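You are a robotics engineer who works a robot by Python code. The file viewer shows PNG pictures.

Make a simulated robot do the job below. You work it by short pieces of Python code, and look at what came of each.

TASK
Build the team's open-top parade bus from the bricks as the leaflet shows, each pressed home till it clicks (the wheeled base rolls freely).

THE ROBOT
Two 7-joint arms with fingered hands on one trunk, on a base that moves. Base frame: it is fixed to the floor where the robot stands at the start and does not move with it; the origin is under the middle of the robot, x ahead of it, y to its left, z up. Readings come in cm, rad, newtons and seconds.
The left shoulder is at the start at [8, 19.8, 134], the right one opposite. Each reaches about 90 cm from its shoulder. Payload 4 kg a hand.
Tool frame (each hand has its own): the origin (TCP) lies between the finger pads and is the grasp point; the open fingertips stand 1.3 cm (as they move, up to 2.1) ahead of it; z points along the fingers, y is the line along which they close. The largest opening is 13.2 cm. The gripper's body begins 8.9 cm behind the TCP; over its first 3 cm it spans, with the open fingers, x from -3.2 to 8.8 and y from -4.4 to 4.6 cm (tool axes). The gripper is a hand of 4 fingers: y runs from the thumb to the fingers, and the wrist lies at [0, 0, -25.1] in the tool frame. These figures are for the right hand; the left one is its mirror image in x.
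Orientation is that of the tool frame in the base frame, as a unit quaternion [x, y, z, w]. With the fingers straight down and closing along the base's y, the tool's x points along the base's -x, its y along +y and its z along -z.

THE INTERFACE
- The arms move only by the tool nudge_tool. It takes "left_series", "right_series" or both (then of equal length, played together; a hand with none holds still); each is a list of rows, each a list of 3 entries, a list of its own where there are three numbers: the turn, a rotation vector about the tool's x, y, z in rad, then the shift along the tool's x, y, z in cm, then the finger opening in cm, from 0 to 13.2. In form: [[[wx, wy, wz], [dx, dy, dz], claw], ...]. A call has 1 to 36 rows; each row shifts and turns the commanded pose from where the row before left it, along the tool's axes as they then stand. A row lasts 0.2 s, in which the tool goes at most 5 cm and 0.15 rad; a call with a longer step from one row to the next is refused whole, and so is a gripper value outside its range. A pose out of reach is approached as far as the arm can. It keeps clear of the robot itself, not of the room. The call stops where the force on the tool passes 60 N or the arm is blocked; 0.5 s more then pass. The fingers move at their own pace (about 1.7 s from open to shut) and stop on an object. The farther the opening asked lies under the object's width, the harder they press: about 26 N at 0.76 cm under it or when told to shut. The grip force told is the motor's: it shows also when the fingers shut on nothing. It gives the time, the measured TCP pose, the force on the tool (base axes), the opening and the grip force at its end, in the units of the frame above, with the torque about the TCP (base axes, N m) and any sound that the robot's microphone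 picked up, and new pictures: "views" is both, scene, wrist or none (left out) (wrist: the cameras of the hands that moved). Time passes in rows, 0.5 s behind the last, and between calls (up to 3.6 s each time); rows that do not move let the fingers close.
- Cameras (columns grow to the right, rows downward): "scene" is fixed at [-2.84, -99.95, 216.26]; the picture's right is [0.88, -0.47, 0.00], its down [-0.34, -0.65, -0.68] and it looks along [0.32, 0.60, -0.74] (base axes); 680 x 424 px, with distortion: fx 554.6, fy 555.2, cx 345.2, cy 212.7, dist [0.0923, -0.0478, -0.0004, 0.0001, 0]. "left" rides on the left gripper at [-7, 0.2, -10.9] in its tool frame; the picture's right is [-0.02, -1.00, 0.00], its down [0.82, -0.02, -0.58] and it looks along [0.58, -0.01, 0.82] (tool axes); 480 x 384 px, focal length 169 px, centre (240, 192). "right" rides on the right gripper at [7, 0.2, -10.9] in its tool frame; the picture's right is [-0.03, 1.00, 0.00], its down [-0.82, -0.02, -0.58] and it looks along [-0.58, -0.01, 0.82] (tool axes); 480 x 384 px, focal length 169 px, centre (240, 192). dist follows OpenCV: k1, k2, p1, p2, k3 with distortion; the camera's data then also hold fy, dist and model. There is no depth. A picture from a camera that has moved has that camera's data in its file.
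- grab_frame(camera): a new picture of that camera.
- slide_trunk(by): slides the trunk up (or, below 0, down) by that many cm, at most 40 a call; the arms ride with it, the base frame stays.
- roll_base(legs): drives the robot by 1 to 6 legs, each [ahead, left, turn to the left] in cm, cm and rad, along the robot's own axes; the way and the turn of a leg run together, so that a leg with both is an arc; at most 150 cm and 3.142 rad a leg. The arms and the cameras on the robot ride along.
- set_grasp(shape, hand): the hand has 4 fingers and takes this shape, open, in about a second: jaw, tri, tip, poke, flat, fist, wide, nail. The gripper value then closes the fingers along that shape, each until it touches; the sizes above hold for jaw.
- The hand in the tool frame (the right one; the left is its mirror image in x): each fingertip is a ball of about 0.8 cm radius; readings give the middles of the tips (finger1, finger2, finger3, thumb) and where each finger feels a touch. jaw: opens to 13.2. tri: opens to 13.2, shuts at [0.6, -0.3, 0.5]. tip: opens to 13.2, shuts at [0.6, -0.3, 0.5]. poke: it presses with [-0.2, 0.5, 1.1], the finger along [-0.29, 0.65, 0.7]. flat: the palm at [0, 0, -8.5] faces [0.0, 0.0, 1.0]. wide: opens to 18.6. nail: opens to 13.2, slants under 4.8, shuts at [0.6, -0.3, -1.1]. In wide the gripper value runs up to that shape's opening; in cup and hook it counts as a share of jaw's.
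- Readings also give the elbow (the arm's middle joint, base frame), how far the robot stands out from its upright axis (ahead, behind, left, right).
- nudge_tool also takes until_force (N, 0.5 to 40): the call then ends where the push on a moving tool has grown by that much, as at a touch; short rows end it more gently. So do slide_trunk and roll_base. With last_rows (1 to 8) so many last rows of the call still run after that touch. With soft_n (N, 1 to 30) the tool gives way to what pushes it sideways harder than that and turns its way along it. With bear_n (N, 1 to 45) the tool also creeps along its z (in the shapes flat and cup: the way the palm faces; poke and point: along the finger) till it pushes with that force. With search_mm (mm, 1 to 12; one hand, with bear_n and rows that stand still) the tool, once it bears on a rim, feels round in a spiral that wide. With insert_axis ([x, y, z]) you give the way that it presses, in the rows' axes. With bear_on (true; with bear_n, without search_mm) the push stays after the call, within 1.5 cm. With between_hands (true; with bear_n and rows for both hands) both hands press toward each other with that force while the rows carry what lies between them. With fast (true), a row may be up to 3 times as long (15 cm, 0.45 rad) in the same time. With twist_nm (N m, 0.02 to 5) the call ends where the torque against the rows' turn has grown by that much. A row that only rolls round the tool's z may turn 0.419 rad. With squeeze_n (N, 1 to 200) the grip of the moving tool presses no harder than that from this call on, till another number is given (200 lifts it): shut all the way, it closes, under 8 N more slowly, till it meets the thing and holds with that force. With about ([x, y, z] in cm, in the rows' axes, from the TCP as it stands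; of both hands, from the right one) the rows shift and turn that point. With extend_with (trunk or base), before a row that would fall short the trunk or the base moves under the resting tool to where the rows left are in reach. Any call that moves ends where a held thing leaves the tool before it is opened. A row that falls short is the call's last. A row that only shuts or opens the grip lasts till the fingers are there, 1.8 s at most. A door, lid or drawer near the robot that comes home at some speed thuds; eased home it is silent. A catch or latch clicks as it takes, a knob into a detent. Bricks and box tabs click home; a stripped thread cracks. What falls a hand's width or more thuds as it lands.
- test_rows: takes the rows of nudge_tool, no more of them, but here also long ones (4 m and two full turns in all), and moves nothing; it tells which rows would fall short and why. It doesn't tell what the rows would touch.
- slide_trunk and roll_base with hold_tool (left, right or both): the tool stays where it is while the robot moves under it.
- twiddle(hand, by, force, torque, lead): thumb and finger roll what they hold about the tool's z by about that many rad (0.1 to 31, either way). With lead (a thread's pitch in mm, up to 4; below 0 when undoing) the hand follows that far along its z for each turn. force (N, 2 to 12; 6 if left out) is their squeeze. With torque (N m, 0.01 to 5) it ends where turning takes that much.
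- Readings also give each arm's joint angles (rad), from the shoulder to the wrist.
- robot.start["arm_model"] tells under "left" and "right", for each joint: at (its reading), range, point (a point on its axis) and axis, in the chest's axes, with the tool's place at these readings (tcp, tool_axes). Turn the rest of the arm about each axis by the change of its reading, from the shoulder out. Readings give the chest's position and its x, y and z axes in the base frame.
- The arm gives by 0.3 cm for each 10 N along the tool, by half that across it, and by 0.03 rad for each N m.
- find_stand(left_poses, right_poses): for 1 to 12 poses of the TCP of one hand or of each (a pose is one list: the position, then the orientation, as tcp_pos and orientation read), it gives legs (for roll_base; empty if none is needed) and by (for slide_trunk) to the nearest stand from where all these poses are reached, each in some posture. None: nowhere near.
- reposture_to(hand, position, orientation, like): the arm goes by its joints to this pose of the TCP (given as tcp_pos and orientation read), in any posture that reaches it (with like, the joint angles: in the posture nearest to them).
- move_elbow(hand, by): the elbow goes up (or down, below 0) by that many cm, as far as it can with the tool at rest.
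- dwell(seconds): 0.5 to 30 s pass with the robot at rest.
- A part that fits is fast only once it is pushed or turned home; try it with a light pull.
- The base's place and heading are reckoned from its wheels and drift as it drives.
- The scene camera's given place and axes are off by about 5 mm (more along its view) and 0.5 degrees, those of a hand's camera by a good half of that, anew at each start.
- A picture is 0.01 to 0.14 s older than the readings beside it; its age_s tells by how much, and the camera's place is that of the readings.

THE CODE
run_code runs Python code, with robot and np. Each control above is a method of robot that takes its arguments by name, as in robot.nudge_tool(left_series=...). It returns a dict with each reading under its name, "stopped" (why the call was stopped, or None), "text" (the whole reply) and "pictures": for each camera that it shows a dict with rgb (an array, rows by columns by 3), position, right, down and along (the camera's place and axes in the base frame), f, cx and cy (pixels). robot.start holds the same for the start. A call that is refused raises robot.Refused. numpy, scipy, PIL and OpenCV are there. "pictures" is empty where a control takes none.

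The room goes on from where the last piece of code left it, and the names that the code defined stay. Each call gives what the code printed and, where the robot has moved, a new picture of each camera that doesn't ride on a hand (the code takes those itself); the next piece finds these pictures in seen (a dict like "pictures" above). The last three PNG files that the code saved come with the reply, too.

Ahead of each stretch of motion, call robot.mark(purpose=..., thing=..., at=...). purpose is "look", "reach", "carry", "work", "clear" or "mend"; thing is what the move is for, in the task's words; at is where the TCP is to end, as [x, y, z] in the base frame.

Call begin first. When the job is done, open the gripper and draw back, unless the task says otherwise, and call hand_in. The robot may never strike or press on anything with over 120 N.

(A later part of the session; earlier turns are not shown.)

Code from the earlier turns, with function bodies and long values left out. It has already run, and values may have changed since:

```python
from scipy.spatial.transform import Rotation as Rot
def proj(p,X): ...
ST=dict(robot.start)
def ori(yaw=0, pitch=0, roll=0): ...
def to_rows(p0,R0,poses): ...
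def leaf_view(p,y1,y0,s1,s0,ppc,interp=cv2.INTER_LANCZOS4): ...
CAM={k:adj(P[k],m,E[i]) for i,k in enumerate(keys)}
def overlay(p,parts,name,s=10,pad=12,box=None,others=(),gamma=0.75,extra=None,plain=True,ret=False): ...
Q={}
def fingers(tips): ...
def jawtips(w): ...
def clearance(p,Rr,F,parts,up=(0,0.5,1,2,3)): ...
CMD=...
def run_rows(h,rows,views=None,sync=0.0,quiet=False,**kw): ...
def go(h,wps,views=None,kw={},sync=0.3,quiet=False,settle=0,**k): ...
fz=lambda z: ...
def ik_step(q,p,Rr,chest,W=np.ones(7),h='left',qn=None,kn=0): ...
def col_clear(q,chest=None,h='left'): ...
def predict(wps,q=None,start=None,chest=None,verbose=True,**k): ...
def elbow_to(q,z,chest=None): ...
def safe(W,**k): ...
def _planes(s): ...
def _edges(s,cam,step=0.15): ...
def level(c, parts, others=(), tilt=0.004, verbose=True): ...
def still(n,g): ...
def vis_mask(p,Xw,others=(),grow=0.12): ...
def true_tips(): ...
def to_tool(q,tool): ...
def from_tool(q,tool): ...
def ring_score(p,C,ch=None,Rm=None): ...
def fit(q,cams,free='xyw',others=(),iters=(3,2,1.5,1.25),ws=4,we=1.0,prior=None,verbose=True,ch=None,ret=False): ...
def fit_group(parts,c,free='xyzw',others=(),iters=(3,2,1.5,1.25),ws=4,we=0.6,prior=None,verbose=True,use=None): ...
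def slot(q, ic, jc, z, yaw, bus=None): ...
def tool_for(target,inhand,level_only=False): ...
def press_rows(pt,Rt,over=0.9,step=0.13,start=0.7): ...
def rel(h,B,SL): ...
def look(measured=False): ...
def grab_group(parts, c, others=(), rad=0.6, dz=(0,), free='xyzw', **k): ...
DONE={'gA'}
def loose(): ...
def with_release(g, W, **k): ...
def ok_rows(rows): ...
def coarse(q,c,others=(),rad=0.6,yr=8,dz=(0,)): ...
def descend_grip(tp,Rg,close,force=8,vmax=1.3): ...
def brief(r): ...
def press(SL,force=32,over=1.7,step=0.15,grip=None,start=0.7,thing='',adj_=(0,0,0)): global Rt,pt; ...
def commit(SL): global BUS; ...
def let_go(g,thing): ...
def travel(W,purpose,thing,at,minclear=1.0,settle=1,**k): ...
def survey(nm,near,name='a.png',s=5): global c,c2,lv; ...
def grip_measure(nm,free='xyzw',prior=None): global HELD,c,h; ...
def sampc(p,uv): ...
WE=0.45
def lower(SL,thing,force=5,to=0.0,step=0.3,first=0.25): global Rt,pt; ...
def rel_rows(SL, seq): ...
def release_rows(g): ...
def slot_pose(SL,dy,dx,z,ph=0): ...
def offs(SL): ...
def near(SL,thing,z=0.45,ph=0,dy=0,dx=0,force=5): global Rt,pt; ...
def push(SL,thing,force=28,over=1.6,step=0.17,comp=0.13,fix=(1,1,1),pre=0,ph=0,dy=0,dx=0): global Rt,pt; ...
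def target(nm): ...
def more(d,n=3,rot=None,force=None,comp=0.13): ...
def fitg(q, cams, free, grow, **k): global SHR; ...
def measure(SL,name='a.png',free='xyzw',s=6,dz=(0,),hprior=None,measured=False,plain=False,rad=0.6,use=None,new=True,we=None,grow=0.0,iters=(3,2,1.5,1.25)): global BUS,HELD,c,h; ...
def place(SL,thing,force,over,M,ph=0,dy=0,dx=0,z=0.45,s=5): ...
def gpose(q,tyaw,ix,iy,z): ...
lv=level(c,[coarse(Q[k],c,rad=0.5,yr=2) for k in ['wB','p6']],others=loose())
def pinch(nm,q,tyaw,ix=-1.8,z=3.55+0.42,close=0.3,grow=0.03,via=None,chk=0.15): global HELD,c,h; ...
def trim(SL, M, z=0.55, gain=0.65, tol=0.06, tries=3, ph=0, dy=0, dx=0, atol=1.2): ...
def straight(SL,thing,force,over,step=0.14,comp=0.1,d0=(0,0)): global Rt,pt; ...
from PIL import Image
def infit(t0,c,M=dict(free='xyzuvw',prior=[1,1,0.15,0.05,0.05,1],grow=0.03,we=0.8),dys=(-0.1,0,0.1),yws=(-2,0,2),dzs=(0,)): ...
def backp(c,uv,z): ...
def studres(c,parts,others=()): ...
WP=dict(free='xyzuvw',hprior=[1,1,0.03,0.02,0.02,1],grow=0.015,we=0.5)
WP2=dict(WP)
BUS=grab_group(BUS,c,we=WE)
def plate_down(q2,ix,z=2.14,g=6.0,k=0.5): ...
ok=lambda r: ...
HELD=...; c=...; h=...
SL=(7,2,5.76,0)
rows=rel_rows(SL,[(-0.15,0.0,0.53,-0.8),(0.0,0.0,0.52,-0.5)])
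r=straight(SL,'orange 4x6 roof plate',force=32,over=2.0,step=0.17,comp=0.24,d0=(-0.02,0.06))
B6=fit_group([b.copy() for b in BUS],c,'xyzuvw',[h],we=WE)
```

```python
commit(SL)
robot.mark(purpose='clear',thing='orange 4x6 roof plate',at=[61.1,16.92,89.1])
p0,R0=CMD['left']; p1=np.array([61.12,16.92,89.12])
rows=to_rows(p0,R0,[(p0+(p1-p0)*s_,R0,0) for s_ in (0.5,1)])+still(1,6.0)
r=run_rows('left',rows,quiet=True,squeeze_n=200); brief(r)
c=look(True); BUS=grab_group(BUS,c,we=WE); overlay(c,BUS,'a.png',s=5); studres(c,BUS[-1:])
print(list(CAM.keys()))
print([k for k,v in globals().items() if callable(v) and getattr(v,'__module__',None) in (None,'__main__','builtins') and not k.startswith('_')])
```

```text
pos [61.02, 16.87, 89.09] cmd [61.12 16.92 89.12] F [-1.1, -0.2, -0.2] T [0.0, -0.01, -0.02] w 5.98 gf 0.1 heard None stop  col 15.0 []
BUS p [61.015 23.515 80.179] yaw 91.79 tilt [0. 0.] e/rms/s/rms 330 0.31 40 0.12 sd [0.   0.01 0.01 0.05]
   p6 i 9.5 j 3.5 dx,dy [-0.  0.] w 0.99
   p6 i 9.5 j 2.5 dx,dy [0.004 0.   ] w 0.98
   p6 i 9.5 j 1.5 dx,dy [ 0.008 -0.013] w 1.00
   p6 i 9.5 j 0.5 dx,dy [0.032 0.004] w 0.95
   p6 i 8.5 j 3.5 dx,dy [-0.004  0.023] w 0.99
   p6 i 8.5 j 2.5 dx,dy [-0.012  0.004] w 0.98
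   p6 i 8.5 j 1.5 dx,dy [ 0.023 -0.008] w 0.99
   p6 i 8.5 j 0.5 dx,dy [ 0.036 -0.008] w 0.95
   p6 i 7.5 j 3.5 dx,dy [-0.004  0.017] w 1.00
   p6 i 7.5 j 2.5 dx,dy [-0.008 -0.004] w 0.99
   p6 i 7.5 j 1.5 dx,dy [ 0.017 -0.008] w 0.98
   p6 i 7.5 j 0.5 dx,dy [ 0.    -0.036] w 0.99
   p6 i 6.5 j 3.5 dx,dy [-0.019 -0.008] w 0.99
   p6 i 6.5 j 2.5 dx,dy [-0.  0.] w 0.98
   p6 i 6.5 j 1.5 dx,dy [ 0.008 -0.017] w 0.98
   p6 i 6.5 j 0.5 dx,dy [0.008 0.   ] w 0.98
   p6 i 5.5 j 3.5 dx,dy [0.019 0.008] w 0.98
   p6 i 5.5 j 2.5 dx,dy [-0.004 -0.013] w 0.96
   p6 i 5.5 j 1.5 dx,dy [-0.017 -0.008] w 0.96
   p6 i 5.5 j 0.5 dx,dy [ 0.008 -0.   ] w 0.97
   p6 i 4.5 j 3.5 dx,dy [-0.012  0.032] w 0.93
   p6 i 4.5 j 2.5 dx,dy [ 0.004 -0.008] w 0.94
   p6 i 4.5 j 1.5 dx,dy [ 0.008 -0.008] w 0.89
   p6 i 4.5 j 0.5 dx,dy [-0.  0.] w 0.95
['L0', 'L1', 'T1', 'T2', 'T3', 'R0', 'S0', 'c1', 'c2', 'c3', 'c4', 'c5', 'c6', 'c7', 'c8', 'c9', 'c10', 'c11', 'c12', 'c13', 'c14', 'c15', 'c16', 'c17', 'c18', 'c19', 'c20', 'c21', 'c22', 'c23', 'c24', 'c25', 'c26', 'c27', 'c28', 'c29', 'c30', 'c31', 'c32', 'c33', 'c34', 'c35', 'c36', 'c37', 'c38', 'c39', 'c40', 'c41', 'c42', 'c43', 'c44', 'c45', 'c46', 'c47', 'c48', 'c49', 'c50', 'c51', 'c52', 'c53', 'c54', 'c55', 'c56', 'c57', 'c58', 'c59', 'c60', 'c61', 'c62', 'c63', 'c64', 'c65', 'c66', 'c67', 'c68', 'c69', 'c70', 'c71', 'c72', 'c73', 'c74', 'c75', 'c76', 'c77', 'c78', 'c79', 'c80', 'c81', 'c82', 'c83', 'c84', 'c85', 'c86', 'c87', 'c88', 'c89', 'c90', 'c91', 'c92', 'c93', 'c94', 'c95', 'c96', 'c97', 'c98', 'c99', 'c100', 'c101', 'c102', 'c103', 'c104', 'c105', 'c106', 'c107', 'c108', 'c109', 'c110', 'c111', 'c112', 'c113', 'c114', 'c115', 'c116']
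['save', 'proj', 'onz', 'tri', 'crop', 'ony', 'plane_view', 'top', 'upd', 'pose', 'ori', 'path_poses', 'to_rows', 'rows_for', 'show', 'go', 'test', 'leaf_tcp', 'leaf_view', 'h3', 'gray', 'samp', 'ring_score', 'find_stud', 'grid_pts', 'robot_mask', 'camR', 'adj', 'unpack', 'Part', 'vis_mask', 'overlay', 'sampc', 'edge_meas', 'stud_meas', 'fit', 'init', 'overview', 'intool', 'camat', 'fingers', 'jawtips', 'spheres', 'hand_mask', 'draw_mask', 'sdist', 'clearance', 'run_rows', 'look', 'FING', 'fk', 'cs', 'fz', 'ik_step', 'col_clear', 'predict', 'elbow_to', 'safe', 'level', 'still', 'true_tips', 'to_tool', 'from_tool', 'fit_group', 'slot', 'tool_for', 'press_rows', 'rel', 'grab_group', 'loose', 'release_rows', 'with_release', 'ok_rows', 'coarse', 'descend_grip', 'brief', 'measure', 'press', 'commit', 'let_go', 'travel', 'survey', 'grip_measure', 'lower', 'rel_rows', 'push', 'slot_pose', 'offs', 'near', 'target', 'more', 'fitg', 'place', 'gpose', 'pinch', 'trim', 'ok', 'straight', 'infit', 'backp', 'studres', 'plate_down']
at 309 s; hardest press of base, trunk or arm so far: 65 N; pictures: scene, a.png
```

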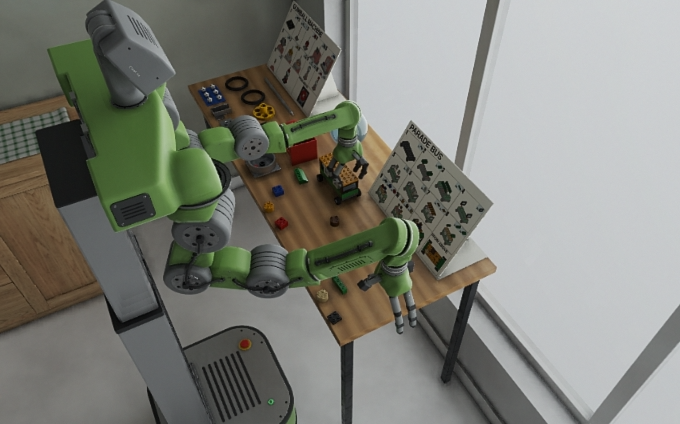

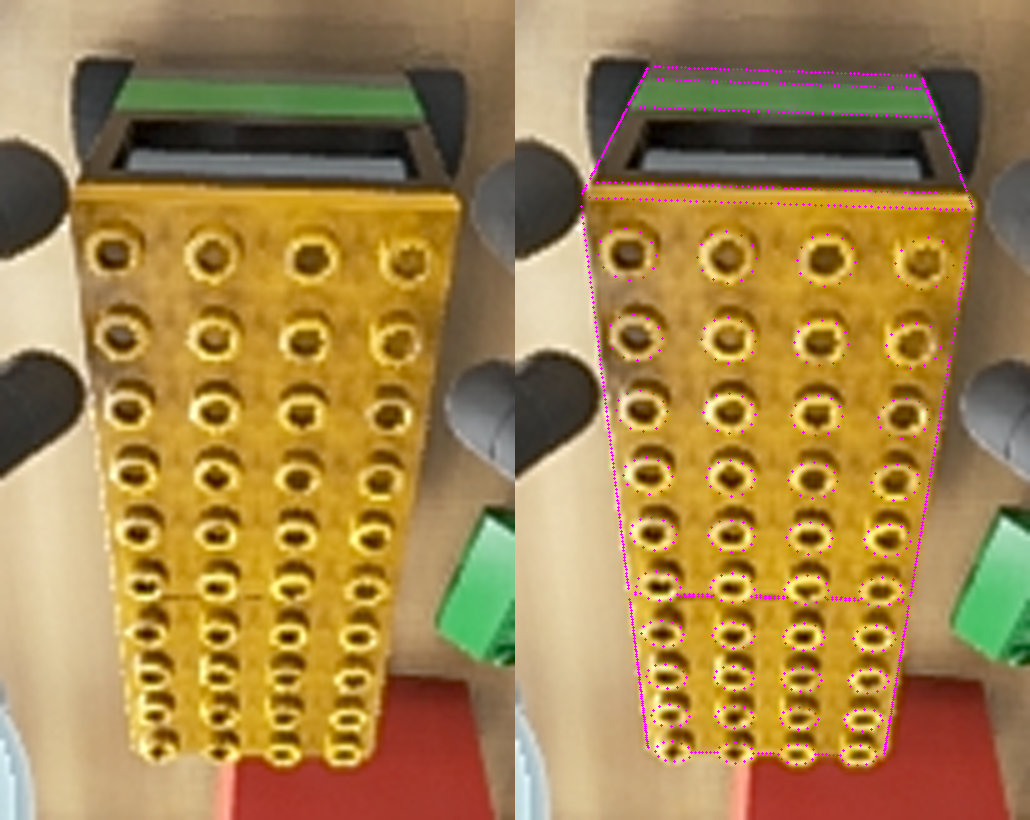

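```python
ims=[CAM[k]['rgb'] for k in ['L0','L1','T1','T2']]
Image.fromarray(np.concatenate([np.concatenate(ims[:2],1),np.concatenate(ims[2:],1)],0)).resize((1920,1536),Image.BICUBIC).save('a.png')
```

```text
at 309 s; hardest press of base, trunk or arm so far: 65 N; pictures: a.png
```

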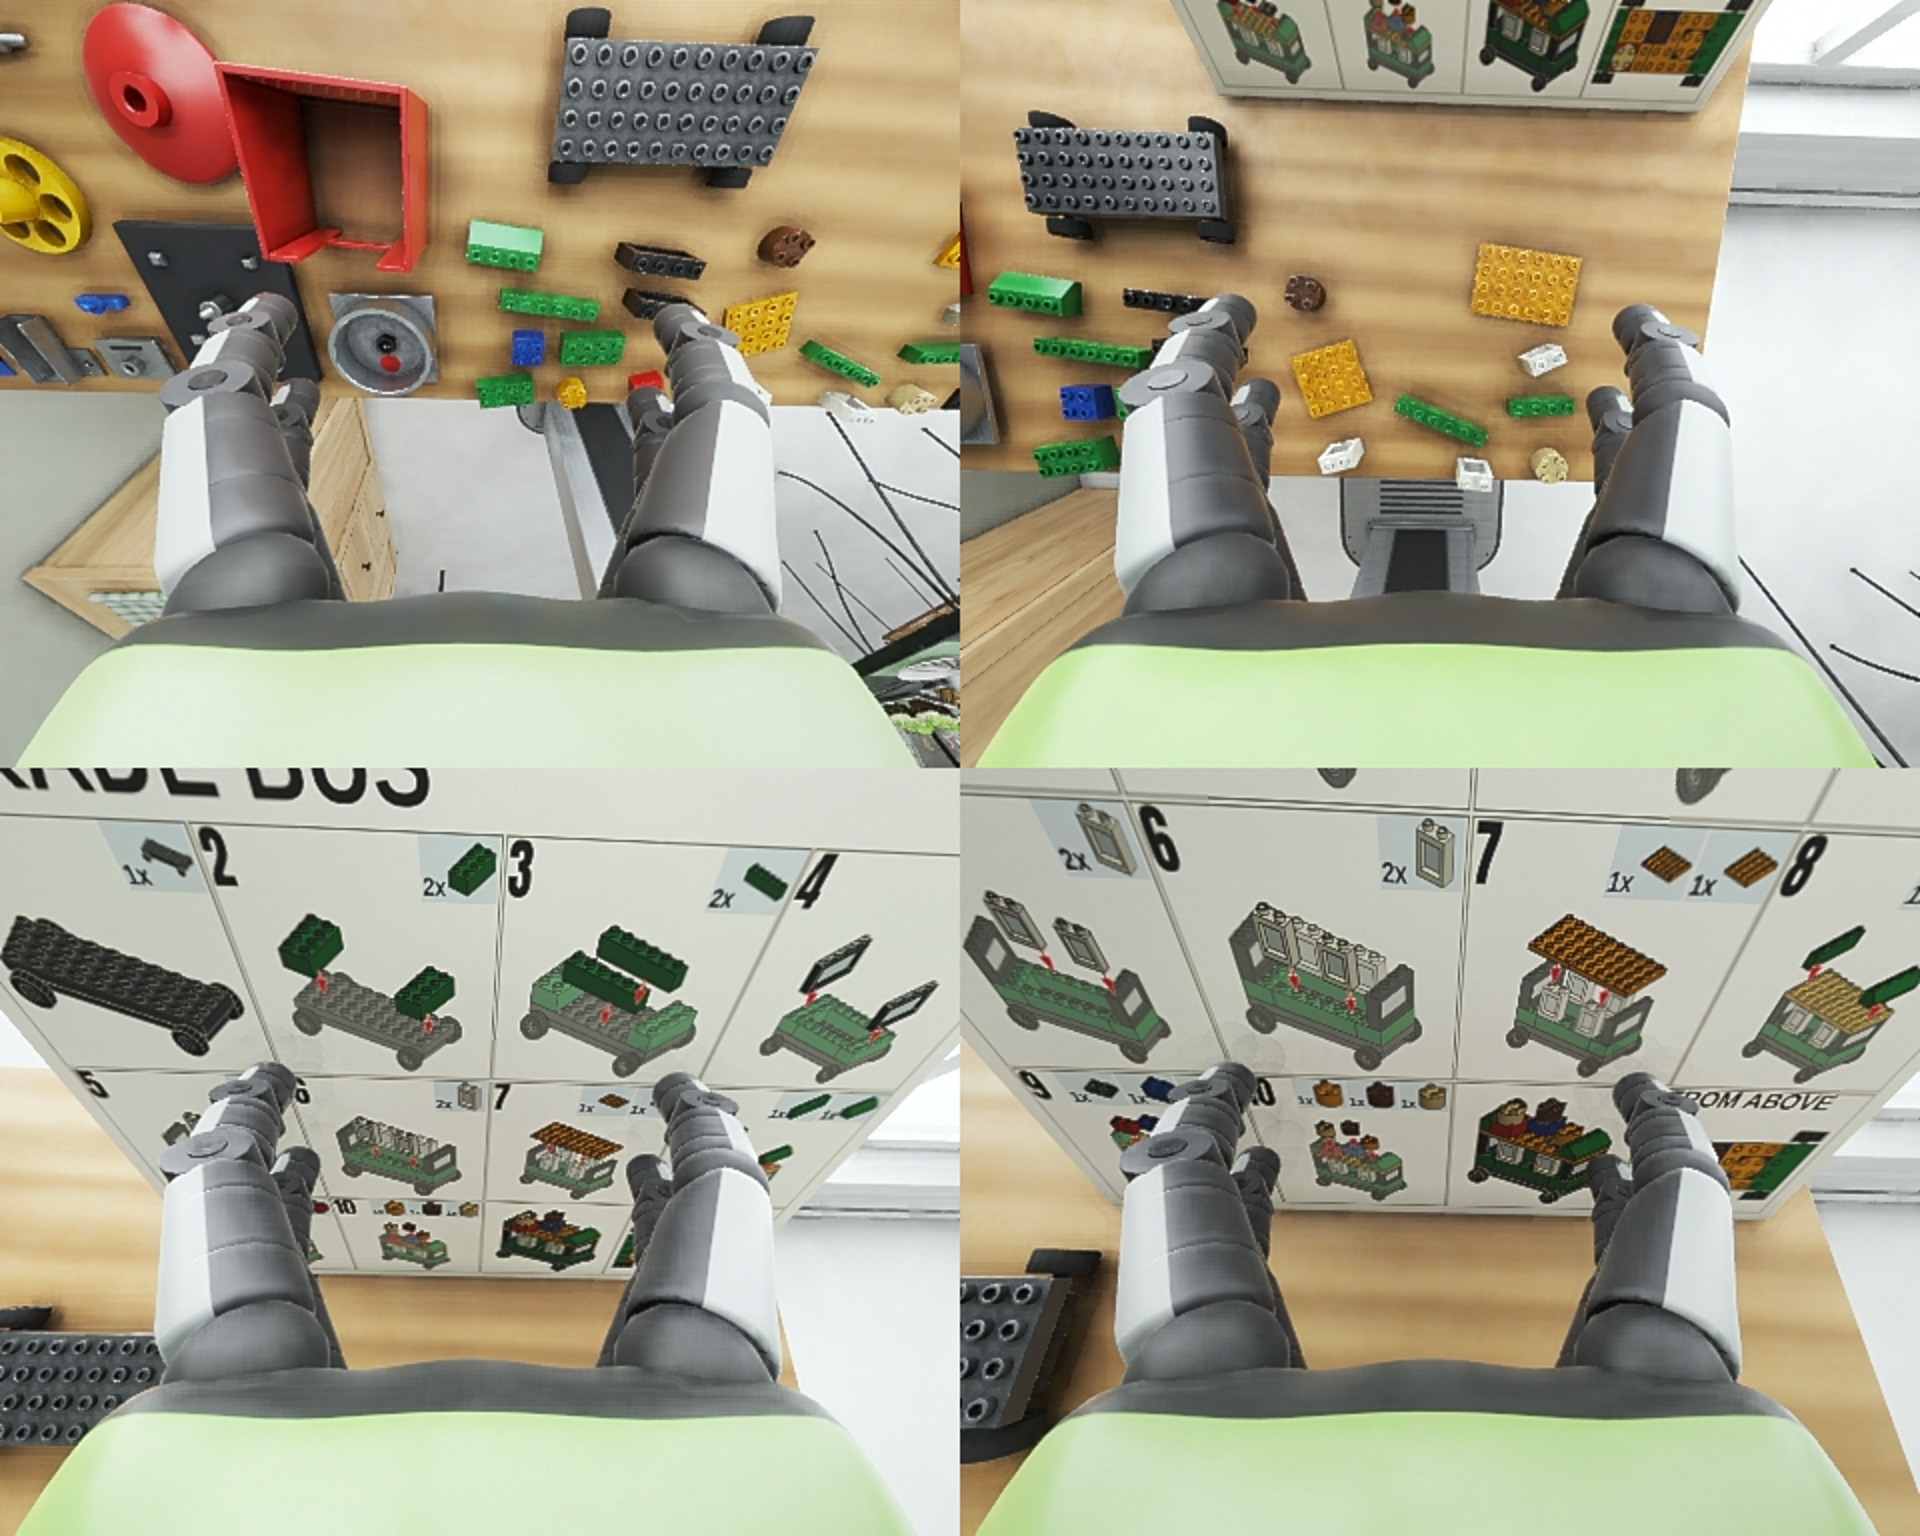

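```python
im=leaf_view(CAM['T3'],17,-25,13,0,45); Image.fromarray(im).save('a.png')
im=leaf_view(CAM['T3'],-4,-25,12,0,90); Image.fromarray((255*(im/255.)**0.7).astype(np.uint8)).save('b.png')
im=leaf_view(CAM['T3'],17,-4,12,0,90); Image.fromarray((255*(im/255.)**0.8).astype(np.uint8)).save('c.png')
```

```text
at 309 s; hardest press of base, trunk or arm so far: 65 N; pictures: a.png, b.png, c.png
```

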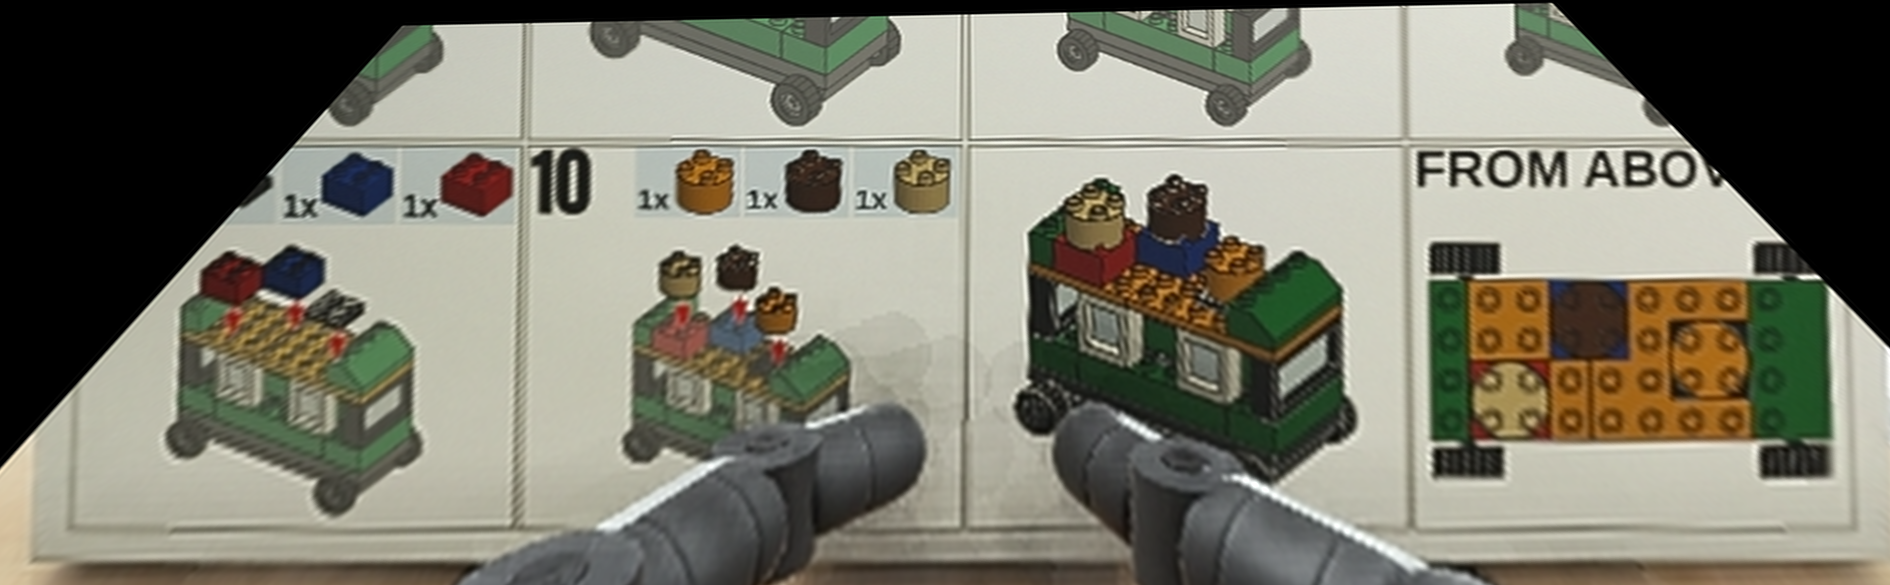

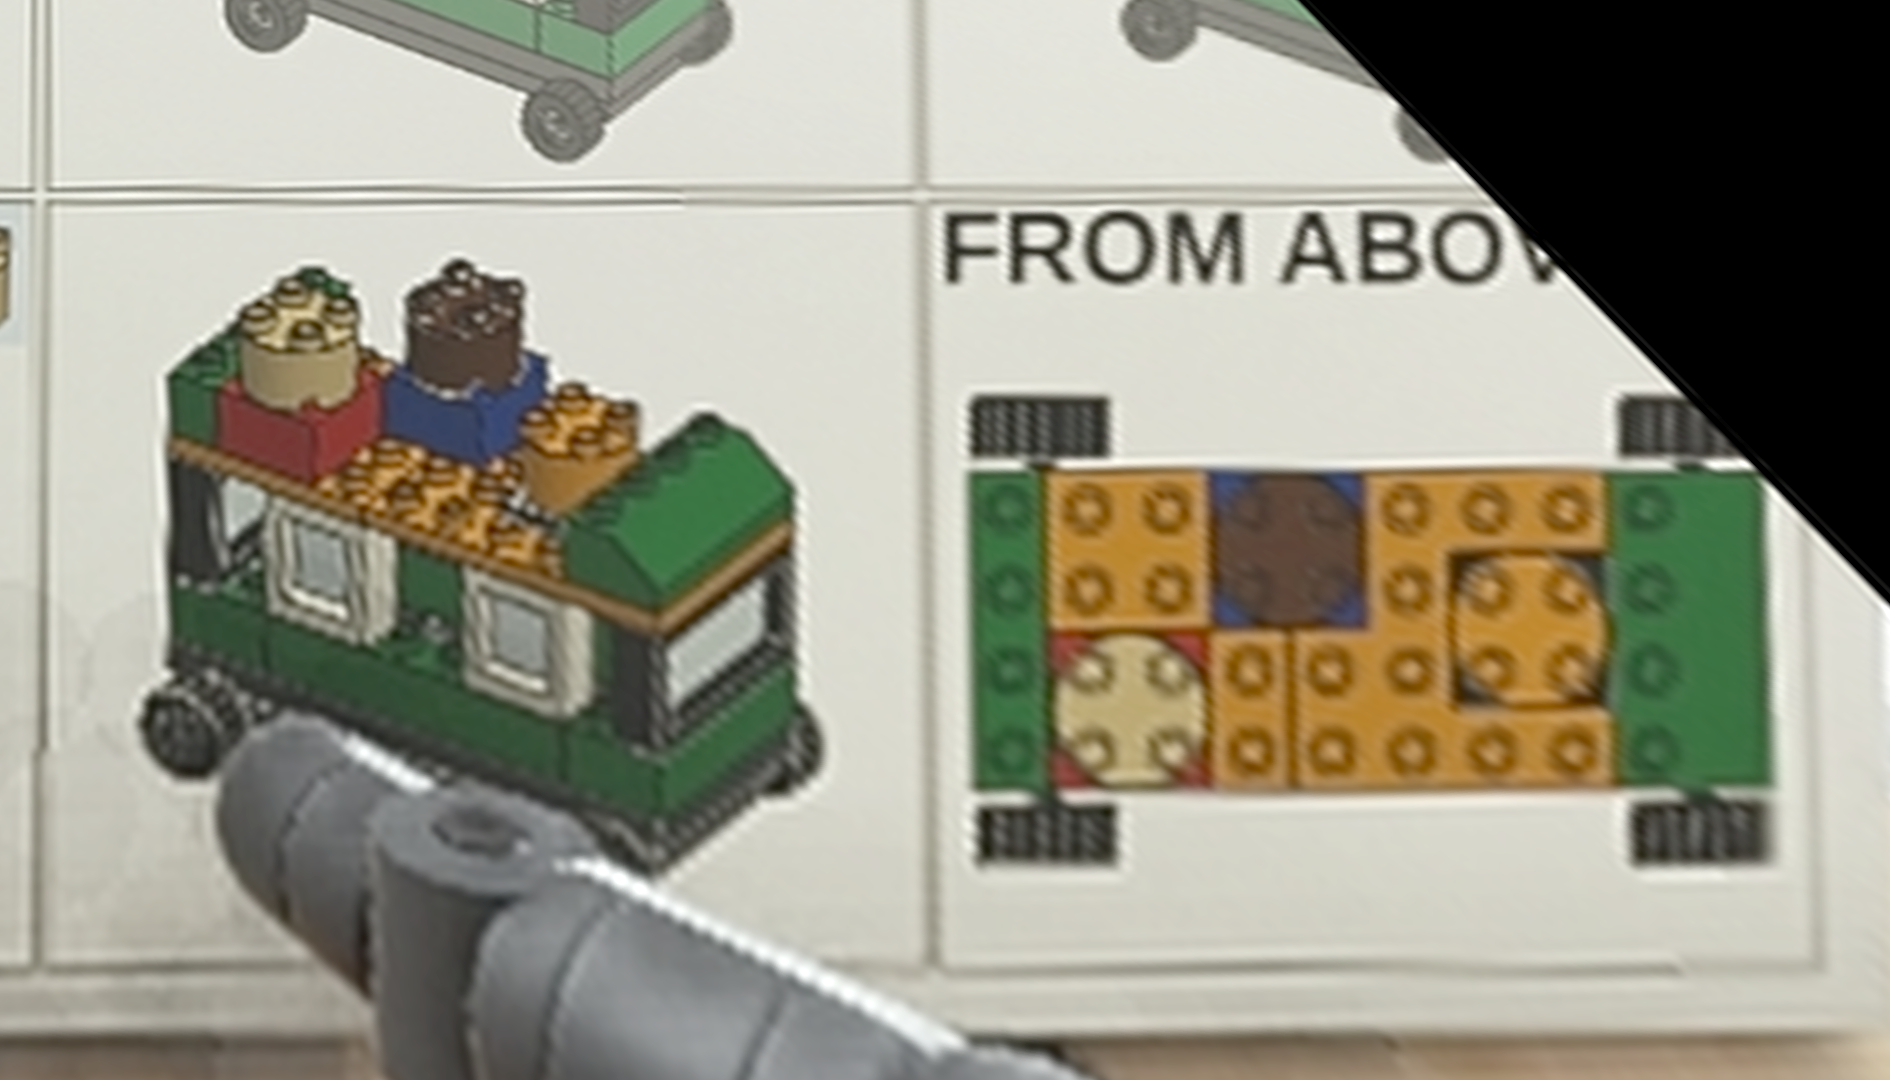

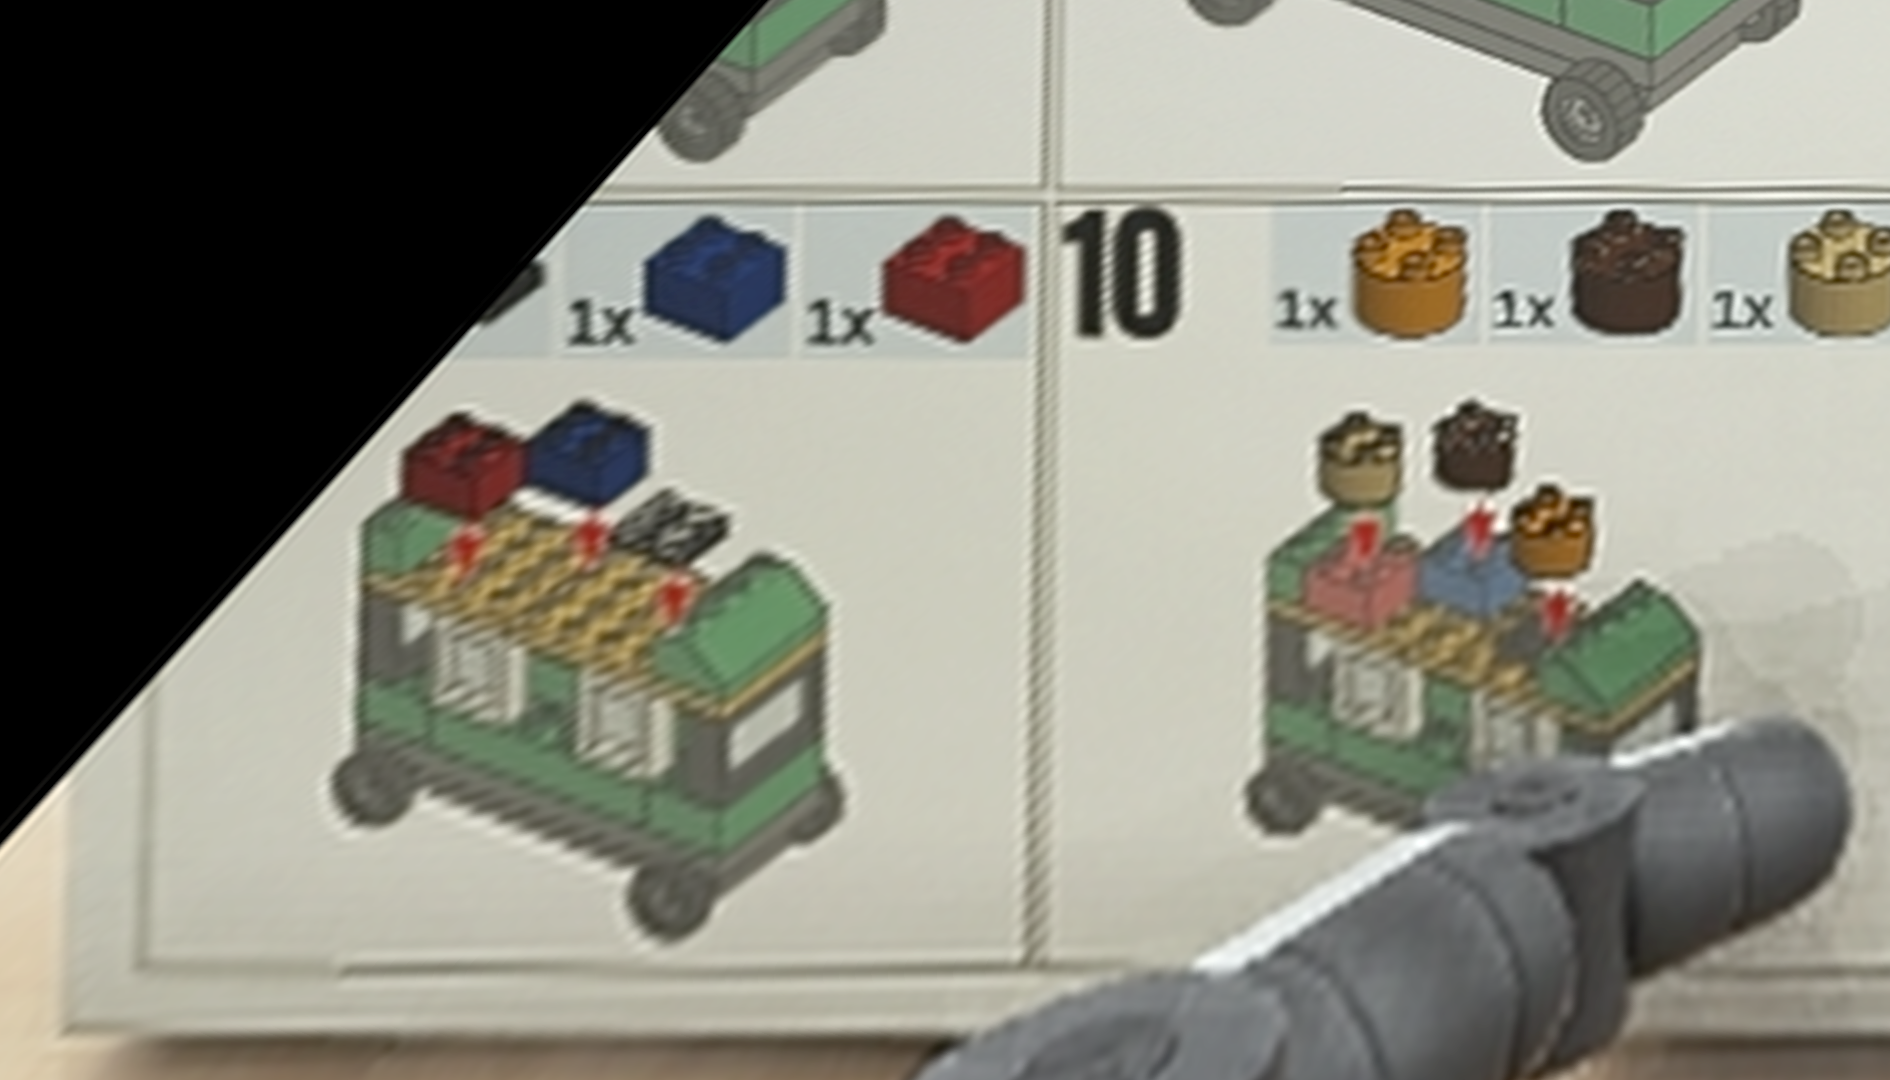

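```python
p0,R0=CMD['left']; q=Q['l4']
tp,Rg=gpose(q,q.yaw-180,0,0.03,2.2)
print(tp, clearance(tp,Rg,fingers(jawtips(2.9)),loose()))
hov=tp+[0,0,2.8]
W=[(p0+[0,0,2.4],R0),(np.array([52,1,89.5]),ori(-87)),(hov+[0,0,2.2],Rg),(hov,Rg)]
r=travel(W,'reach','green 1x4 brick',tp,grip=(2.9,3),vmax=3.4)
survey('l4',['tan','kp'],s=4)
```

```text
[ 41.91120073 -13.70994175  80.17      ] {'l4': 0.62, 'tan': 1.41, 'kp': 5.44}
q [-0.78  0.02  1.2   0.29  0.57 -1.82  1.42] min column clearance 8.6 err 0.000 max dq 0.08
pos [41.96, -13.86, 83.01] cmd [ 41.93 -13.75  82.98] F [0.0, -0.5, 0.5] T [0.0, -0.03, -0.02] w 2.94 gf 0.0 heard None stop  col 9.9 []
level dz 0.065 tilt [-0.0095 -0.0009] sd [0.0561 0.0042 0.0044] studs 10 rms 0.13
l4 p [ 41.822 -13.571  77.97 ] yaw 93.66 tilt [0. 0.] grow -0.009 e/rms/s/rms 122 0.25 4 0.32 sd [0.01 0.01 0.26]
   l4 shift [-0.12  0.14] -0.3;   tan shift [-0.19  0.18] 0.7;   kp shift [-0.23  0.1 ] -0.3;
at 312 s; hardest press of base, trunk or arm so far: 65 N; pictures: scene, a.png
```

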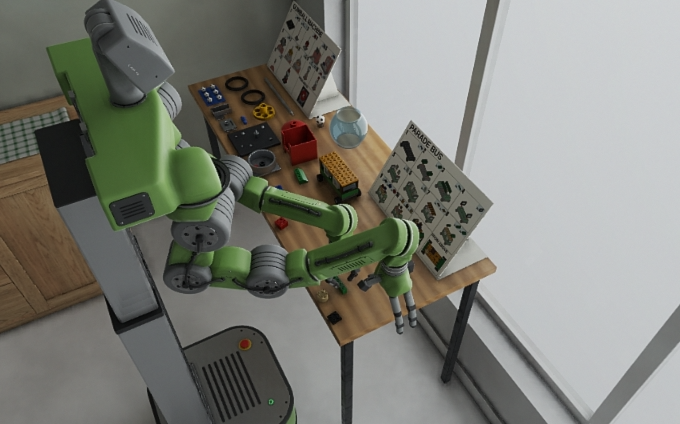

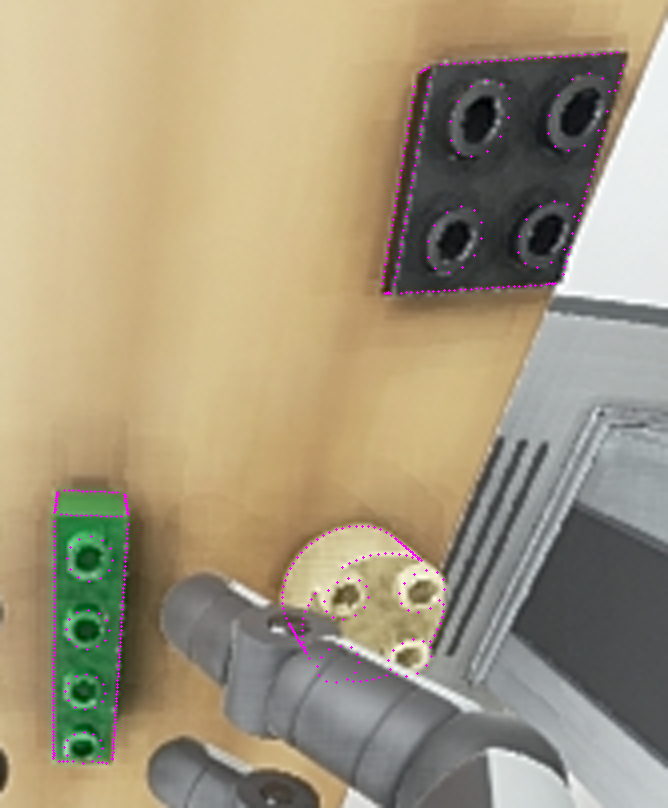

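```python
lv[0]=0.0; q=target('l4')
tp,Rg=gpose(q,q.yaw-180,0,0.03,2.2); p0=CMD['left'][0]
r=go('left',[(tp+[0,0,(p0[2]-tp[2])*0.55],Rg),(tp,Rg)],vmax=1.2,sync=0,kw=dict(until_force=5),quiet=True); brief(r)
c=look(); q3=fitg(coarse(q,c,rad=0.3,yr=2),[c],'xyzw',0.0,prior=[1,1,0.3,1]); t=to_tool(q3,c['tool']); print(t.p.round(2),r['left_fingertips'])
if abs(t.p[1])<0.2 and 2.1<t.p[2]<2.33:
    r=run_rows('left',still(1,0.5),quiet=True); brief(r); print(r['left_fingertips'])
    c=look(); t.p[1]=0.04; t.p[2]-=0.08
    h=infit(t,c,M=dict(free='xyzuw',prior=[1,1,0.1,0.03,1],grow=0.0,we=0.8)); HELD=to_tool(h,c['tool']); print(HELD.p.round(2)); DONE.add('l4')
    overlay(c,[h],'b.png',s=7)
```

```text
l4 p [ 41.823 -13.434  77.97 ] yaw 93.59 tilt [0. 0.] grow -0.006 e/rms/s/rms 122 0.16 4 0.26 sd [0.01 0.01 0.37]
pos [41.72, -13.5, 80.03] cmd [ 41.79 -13.44  80.17] F [0.3, -0.2, 0.2] T [-0.02, -0.01, -0.01] w 2.94 gf 0.1 heard None stop  col 9.9 []
l4 p [ 41.762 -13.396  78.044] yaw 94.08 tilt [0. 0.] grow 0.033 e/rms/s/rms 118 0.41 4 0.2 sd [0.01 0.04 0.05 0.2 ]
[ 0.04 -0.03  2.13] [[-1.8, 2.19, 0.47], [1.8, 2.23, 0.47], [1.8, -2.25, 0.51], [-2.0, -2.27, 0.48]]
pos [41.71, -13.51, 80.04] cmd [ 41.79 -13.44  80.17] F [0.2, -0.3, 1.0] T [-0.02, 0.01, 0.02] w 1.5 gf 26.5 heard None stop  col 9.9 []
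   touch [[-1.77, 0.81, 0.41], [1.7, 0.87, 0.42], [1.81, -0.77, 0.38], [-1.85, -0.74, 0.43]]
[[-1.71, 1.35, 0.43], [1.83, 1.34, 0.32], [1.83, -1.21, 0.44], [-1.95, -1.21, 0.36]]
l4 p [ 41.889 -13.326  78.16 ] yaw 93.69 tilt [ 0.02 -1.37] grow 0.034 e/rms/s/rms 82 0.24 4 0.06 sd [0.01 0.06 0.07 0.64 0.2 ]
[0.1  0.1  2.01]
at 315 s; hardest press of base, trunk or arm so far: 65 N; pictures: scene, b.png
```

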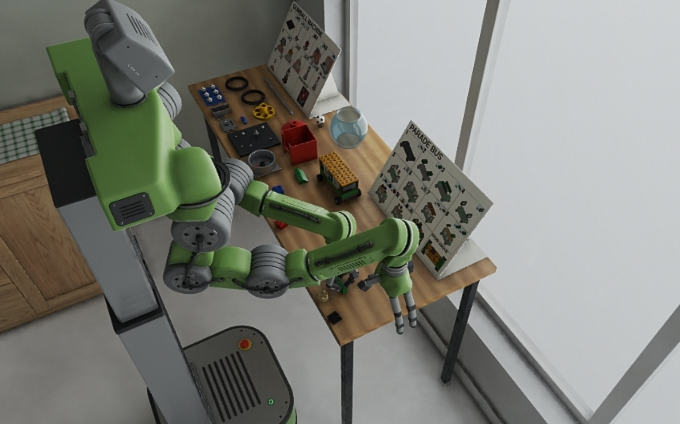

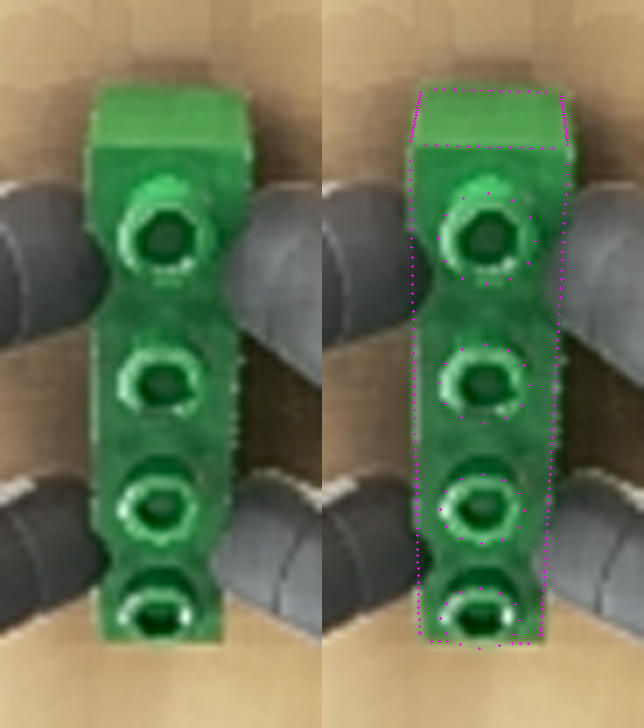

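```python
h=infit(t,c,M=dict(free='xyzvw',prior=[1,1,0.1,0.03,1],grow=0.02,we=0.6)); HELD=to_tool(h,c['tool']); print(HELD.p.round(2))
SL=(0.5,2,6.4,-90)
pt,Rt=slot_pose(SL,0,0,0,1.0); print(pt, (Rt*ori(-178).inv()).as_rotvec(degrees=True))
print('closed',clearance(pt,Rt,fingers(ST['left_fingertips']),BUS,up=(-0.15,0,0.5,1)))
p0,R0=CMD['left']
W=[(p0+[0.3,0.6,4],R0),(np.array([52,9,93]),ori(-130)),(pt+[0,0,3.8],Rt),(pt+[0,0,1.15],Rt)]
r=travel(W,'carry','green 1x4 brick',pt,vmax=3.4)
WL=dict(free='xyzuw',hprior=[1,1,0.05,0.02,1],grow=0.02,we=0.6)
measure(SL,'a.png',**WL)
```

```text
l4 p [ 41.767 -13.451  78.276] yaw 93.86 tilt [3.3  0.05] grow 0.006 e/rms/s/rms 112 0.23 4 0.12 sd [0.02 0.06 0.08 0.62 0.21]
[-0.01 -0.03  1.89]
[60.80928002 30.76140539 89.43203356] [-2.29965289  0.08954383 -0.49022555]
closed {'p4': 0.17, 'kA': 0.89, 'wD': 1.4, 'wB': 1.44}
q [ 0.22  0.39  0.85  0.44  0.75 -2.09 -1.06] min column clearance 6.8 err 0.000 max dq 0.18
pos [60.83, 30.48, 90.62] cmd [60.82 30.68 90.59] F [-0.2, 0.3, 0.0] T [-0.02, 0.0, -0.02] w 1.52 gf 26.0 heard None stop  col 17.6 []
   touch [[-1.84, 0.8, 0.45], [1.81, 0.8, 0.44], [1.79, -0.77, 0.37], [-1.94, -0.71, 0.41]]
l4 p [60.833 30.699 88.699] yaw 1.30 tilt [-0.06 -2.48] grow 0.031 e/rms/s/rms 96 0.34 4 0.1 sd [0.03 0.03 0.04 0.68 0.31]
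   in hand [ 0.02 -0.1   1.89] moved [ 0.04 -0.07 -0.  ]
BUS p [60.939 23.627 80.245] yaw 91.98 tilt [0. 0.] e/rms/s/rms 474 0.36 18 0.12 sd [0.01 0.01 0.01 0.06]
off slot (base axes)  [ 0.143 -0.124  1.094] rot [ 2.48 -0.04 -0.68]
at 320 s; hardest press of base, trunk or arm so far: 65 N; pictures: scene, a.png
```

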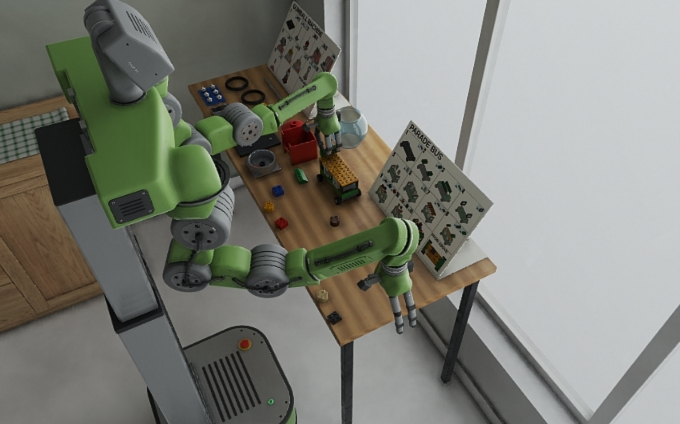

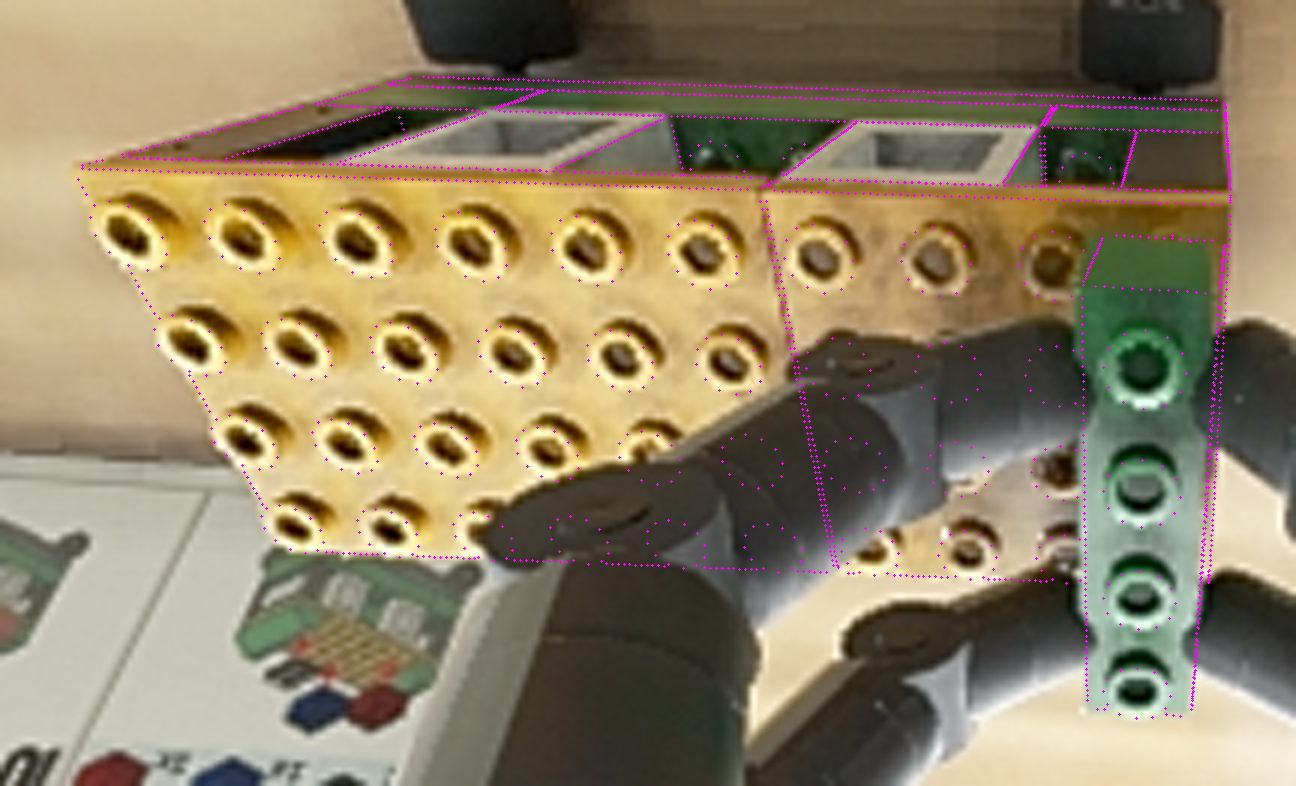

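```python
h0=h.copy(); top_=h.W([[0,0,1.92]])[0]; h0.R=Rot.from_euler('z',h.yaw,degrees=True); h0.p=top_-[0,0,1.92]
u=proj(c,h.W([[-3.2,0,1]]))[0]; box=(int(u[0]-20),int(u[1]-12),int(u[0]+20),int(u[1]+26))
a=overlay(c,[h],None,s=16,box=box,ret=True); b=overlay(c,[h0],None,s=16,box=box,plain=False,ret=True)
Image.fromarray(np.concatenate([a,b],1)).save('a.png')
```

```text
at 320 s; hardest press of base, trunk or arm so far: 65 N; pictures: a.png
```

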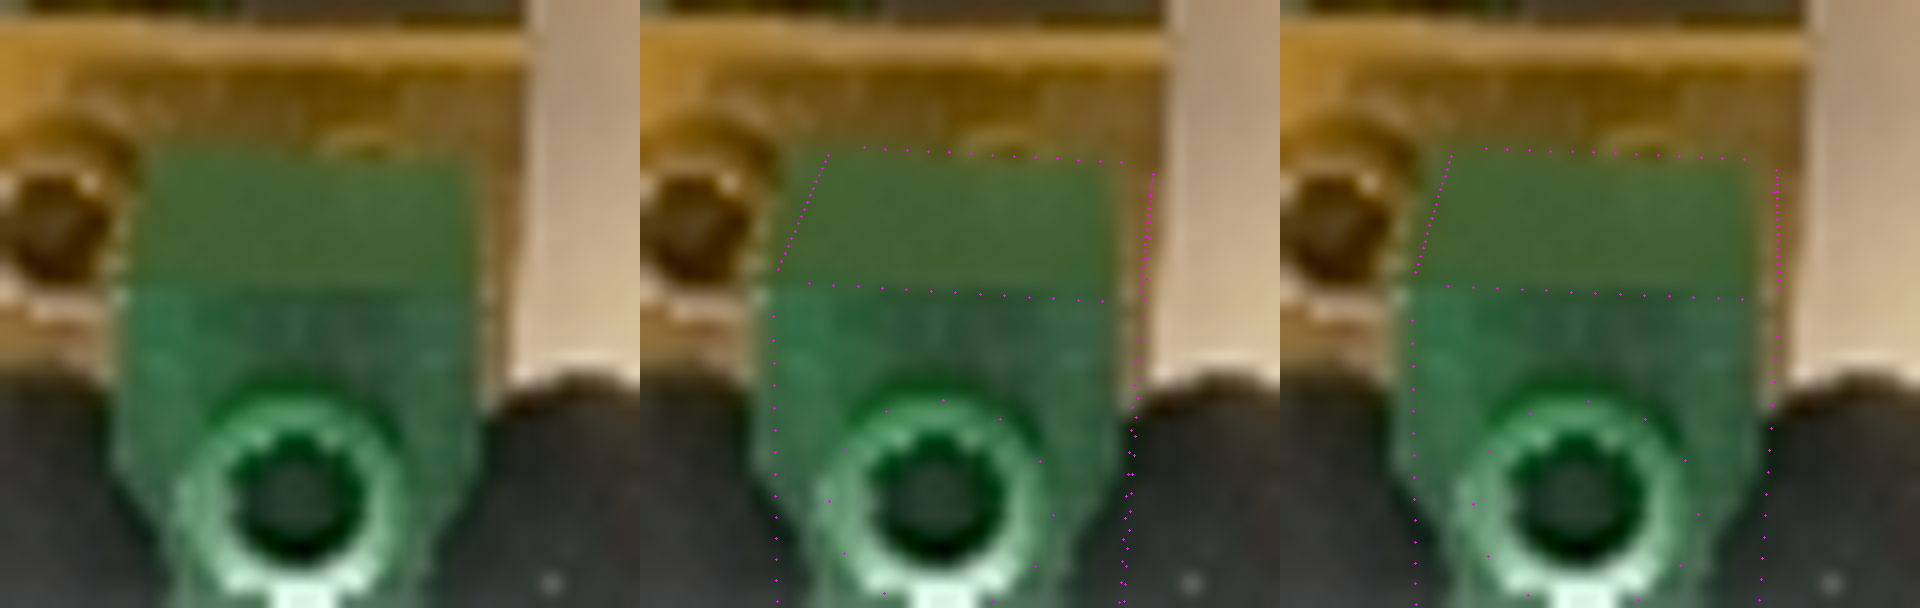

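```python
h1=h0.copy(); h1.R=Rot.from_euler('x',-1.3,degrees=True)*h0.R
cp=np.array(c['position']); ray=h1.W([[0,0,2.37]])[0]-cp; h1.p=h1.p+ray/ray[2]*(-0.1)+[0,-0.08,0]
h=fit(h1,[c],'xyw',we=0.05); HELD=to_tool(h,c['tool']); print(HELD.p.round(2)); rel(h,BUS,SL)
WL=dict(free='xyw',hprior=None,grow=0.02,we=0.05)
r=near(SL,'green 1x4 brick',z=0.6,ph=0.8)
measure(SL,'a.png',**WL)
u=proj(c,h.W([[-3.2,0,1]]))[0]; box=(int(u[0]-20),int(u[1]-12),int(u[0]+20),int(u[1]+26))
overlay(c,[h,BUS[-2]],'b.png',s=16,box=box)
```

```text
l4 p [60.898 30.545 88.597] yaw 1.54 tilt [-0.01  1.3 ] grow 0.001 e/rms/s/rms 69 0.02 4 0.18 sd [0.01 0.01 0.21]
[0.08 0.05 2.  ]
off slot (base axes)  [ 0.207 -0.278  0.992] rot [-1.3  -0.01 -0.44]
pos [60.74, 30.69, 90.22] cmd [60.61 30.88 90.21] F [0.0, -0.3, -0.9] T [-0.02, 0.02, 0.0] w 1.51 gf 25.8 heard None stop  col 17.3 []
   touch [[-1.83, 0.78, 0.43], [1.8, 0.81, 0.43], [1.77, -0.63, 0.34], [-1.93, -0.66, 0.35]]
l4 p [60.691 30.814 88.205] yaw 2.15 tilt [ 0.03 -0.8 ] grow 0.000 e/rms/s/rms 78 0.01 4 0.22 sd [0.01 0.01 0.21]
   in hand [0.08 0.06 2.  ] moved [0.   0.01 0.  ]
BUS p [60.921 23.597 80.277] yaw 91.92 tilt [0. 0.] e/rms/s/rms 474 0.33 16 0.12 sd [0.01 0.01 0.02 0.06]
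off slot (base axes)  [0.012 0.02  0.568] rot [0.8  0.03 0.23]
at 321 s; hardest press of base, trunk or arm so far: 65 N; pictures: scene, a.png, b.png
```

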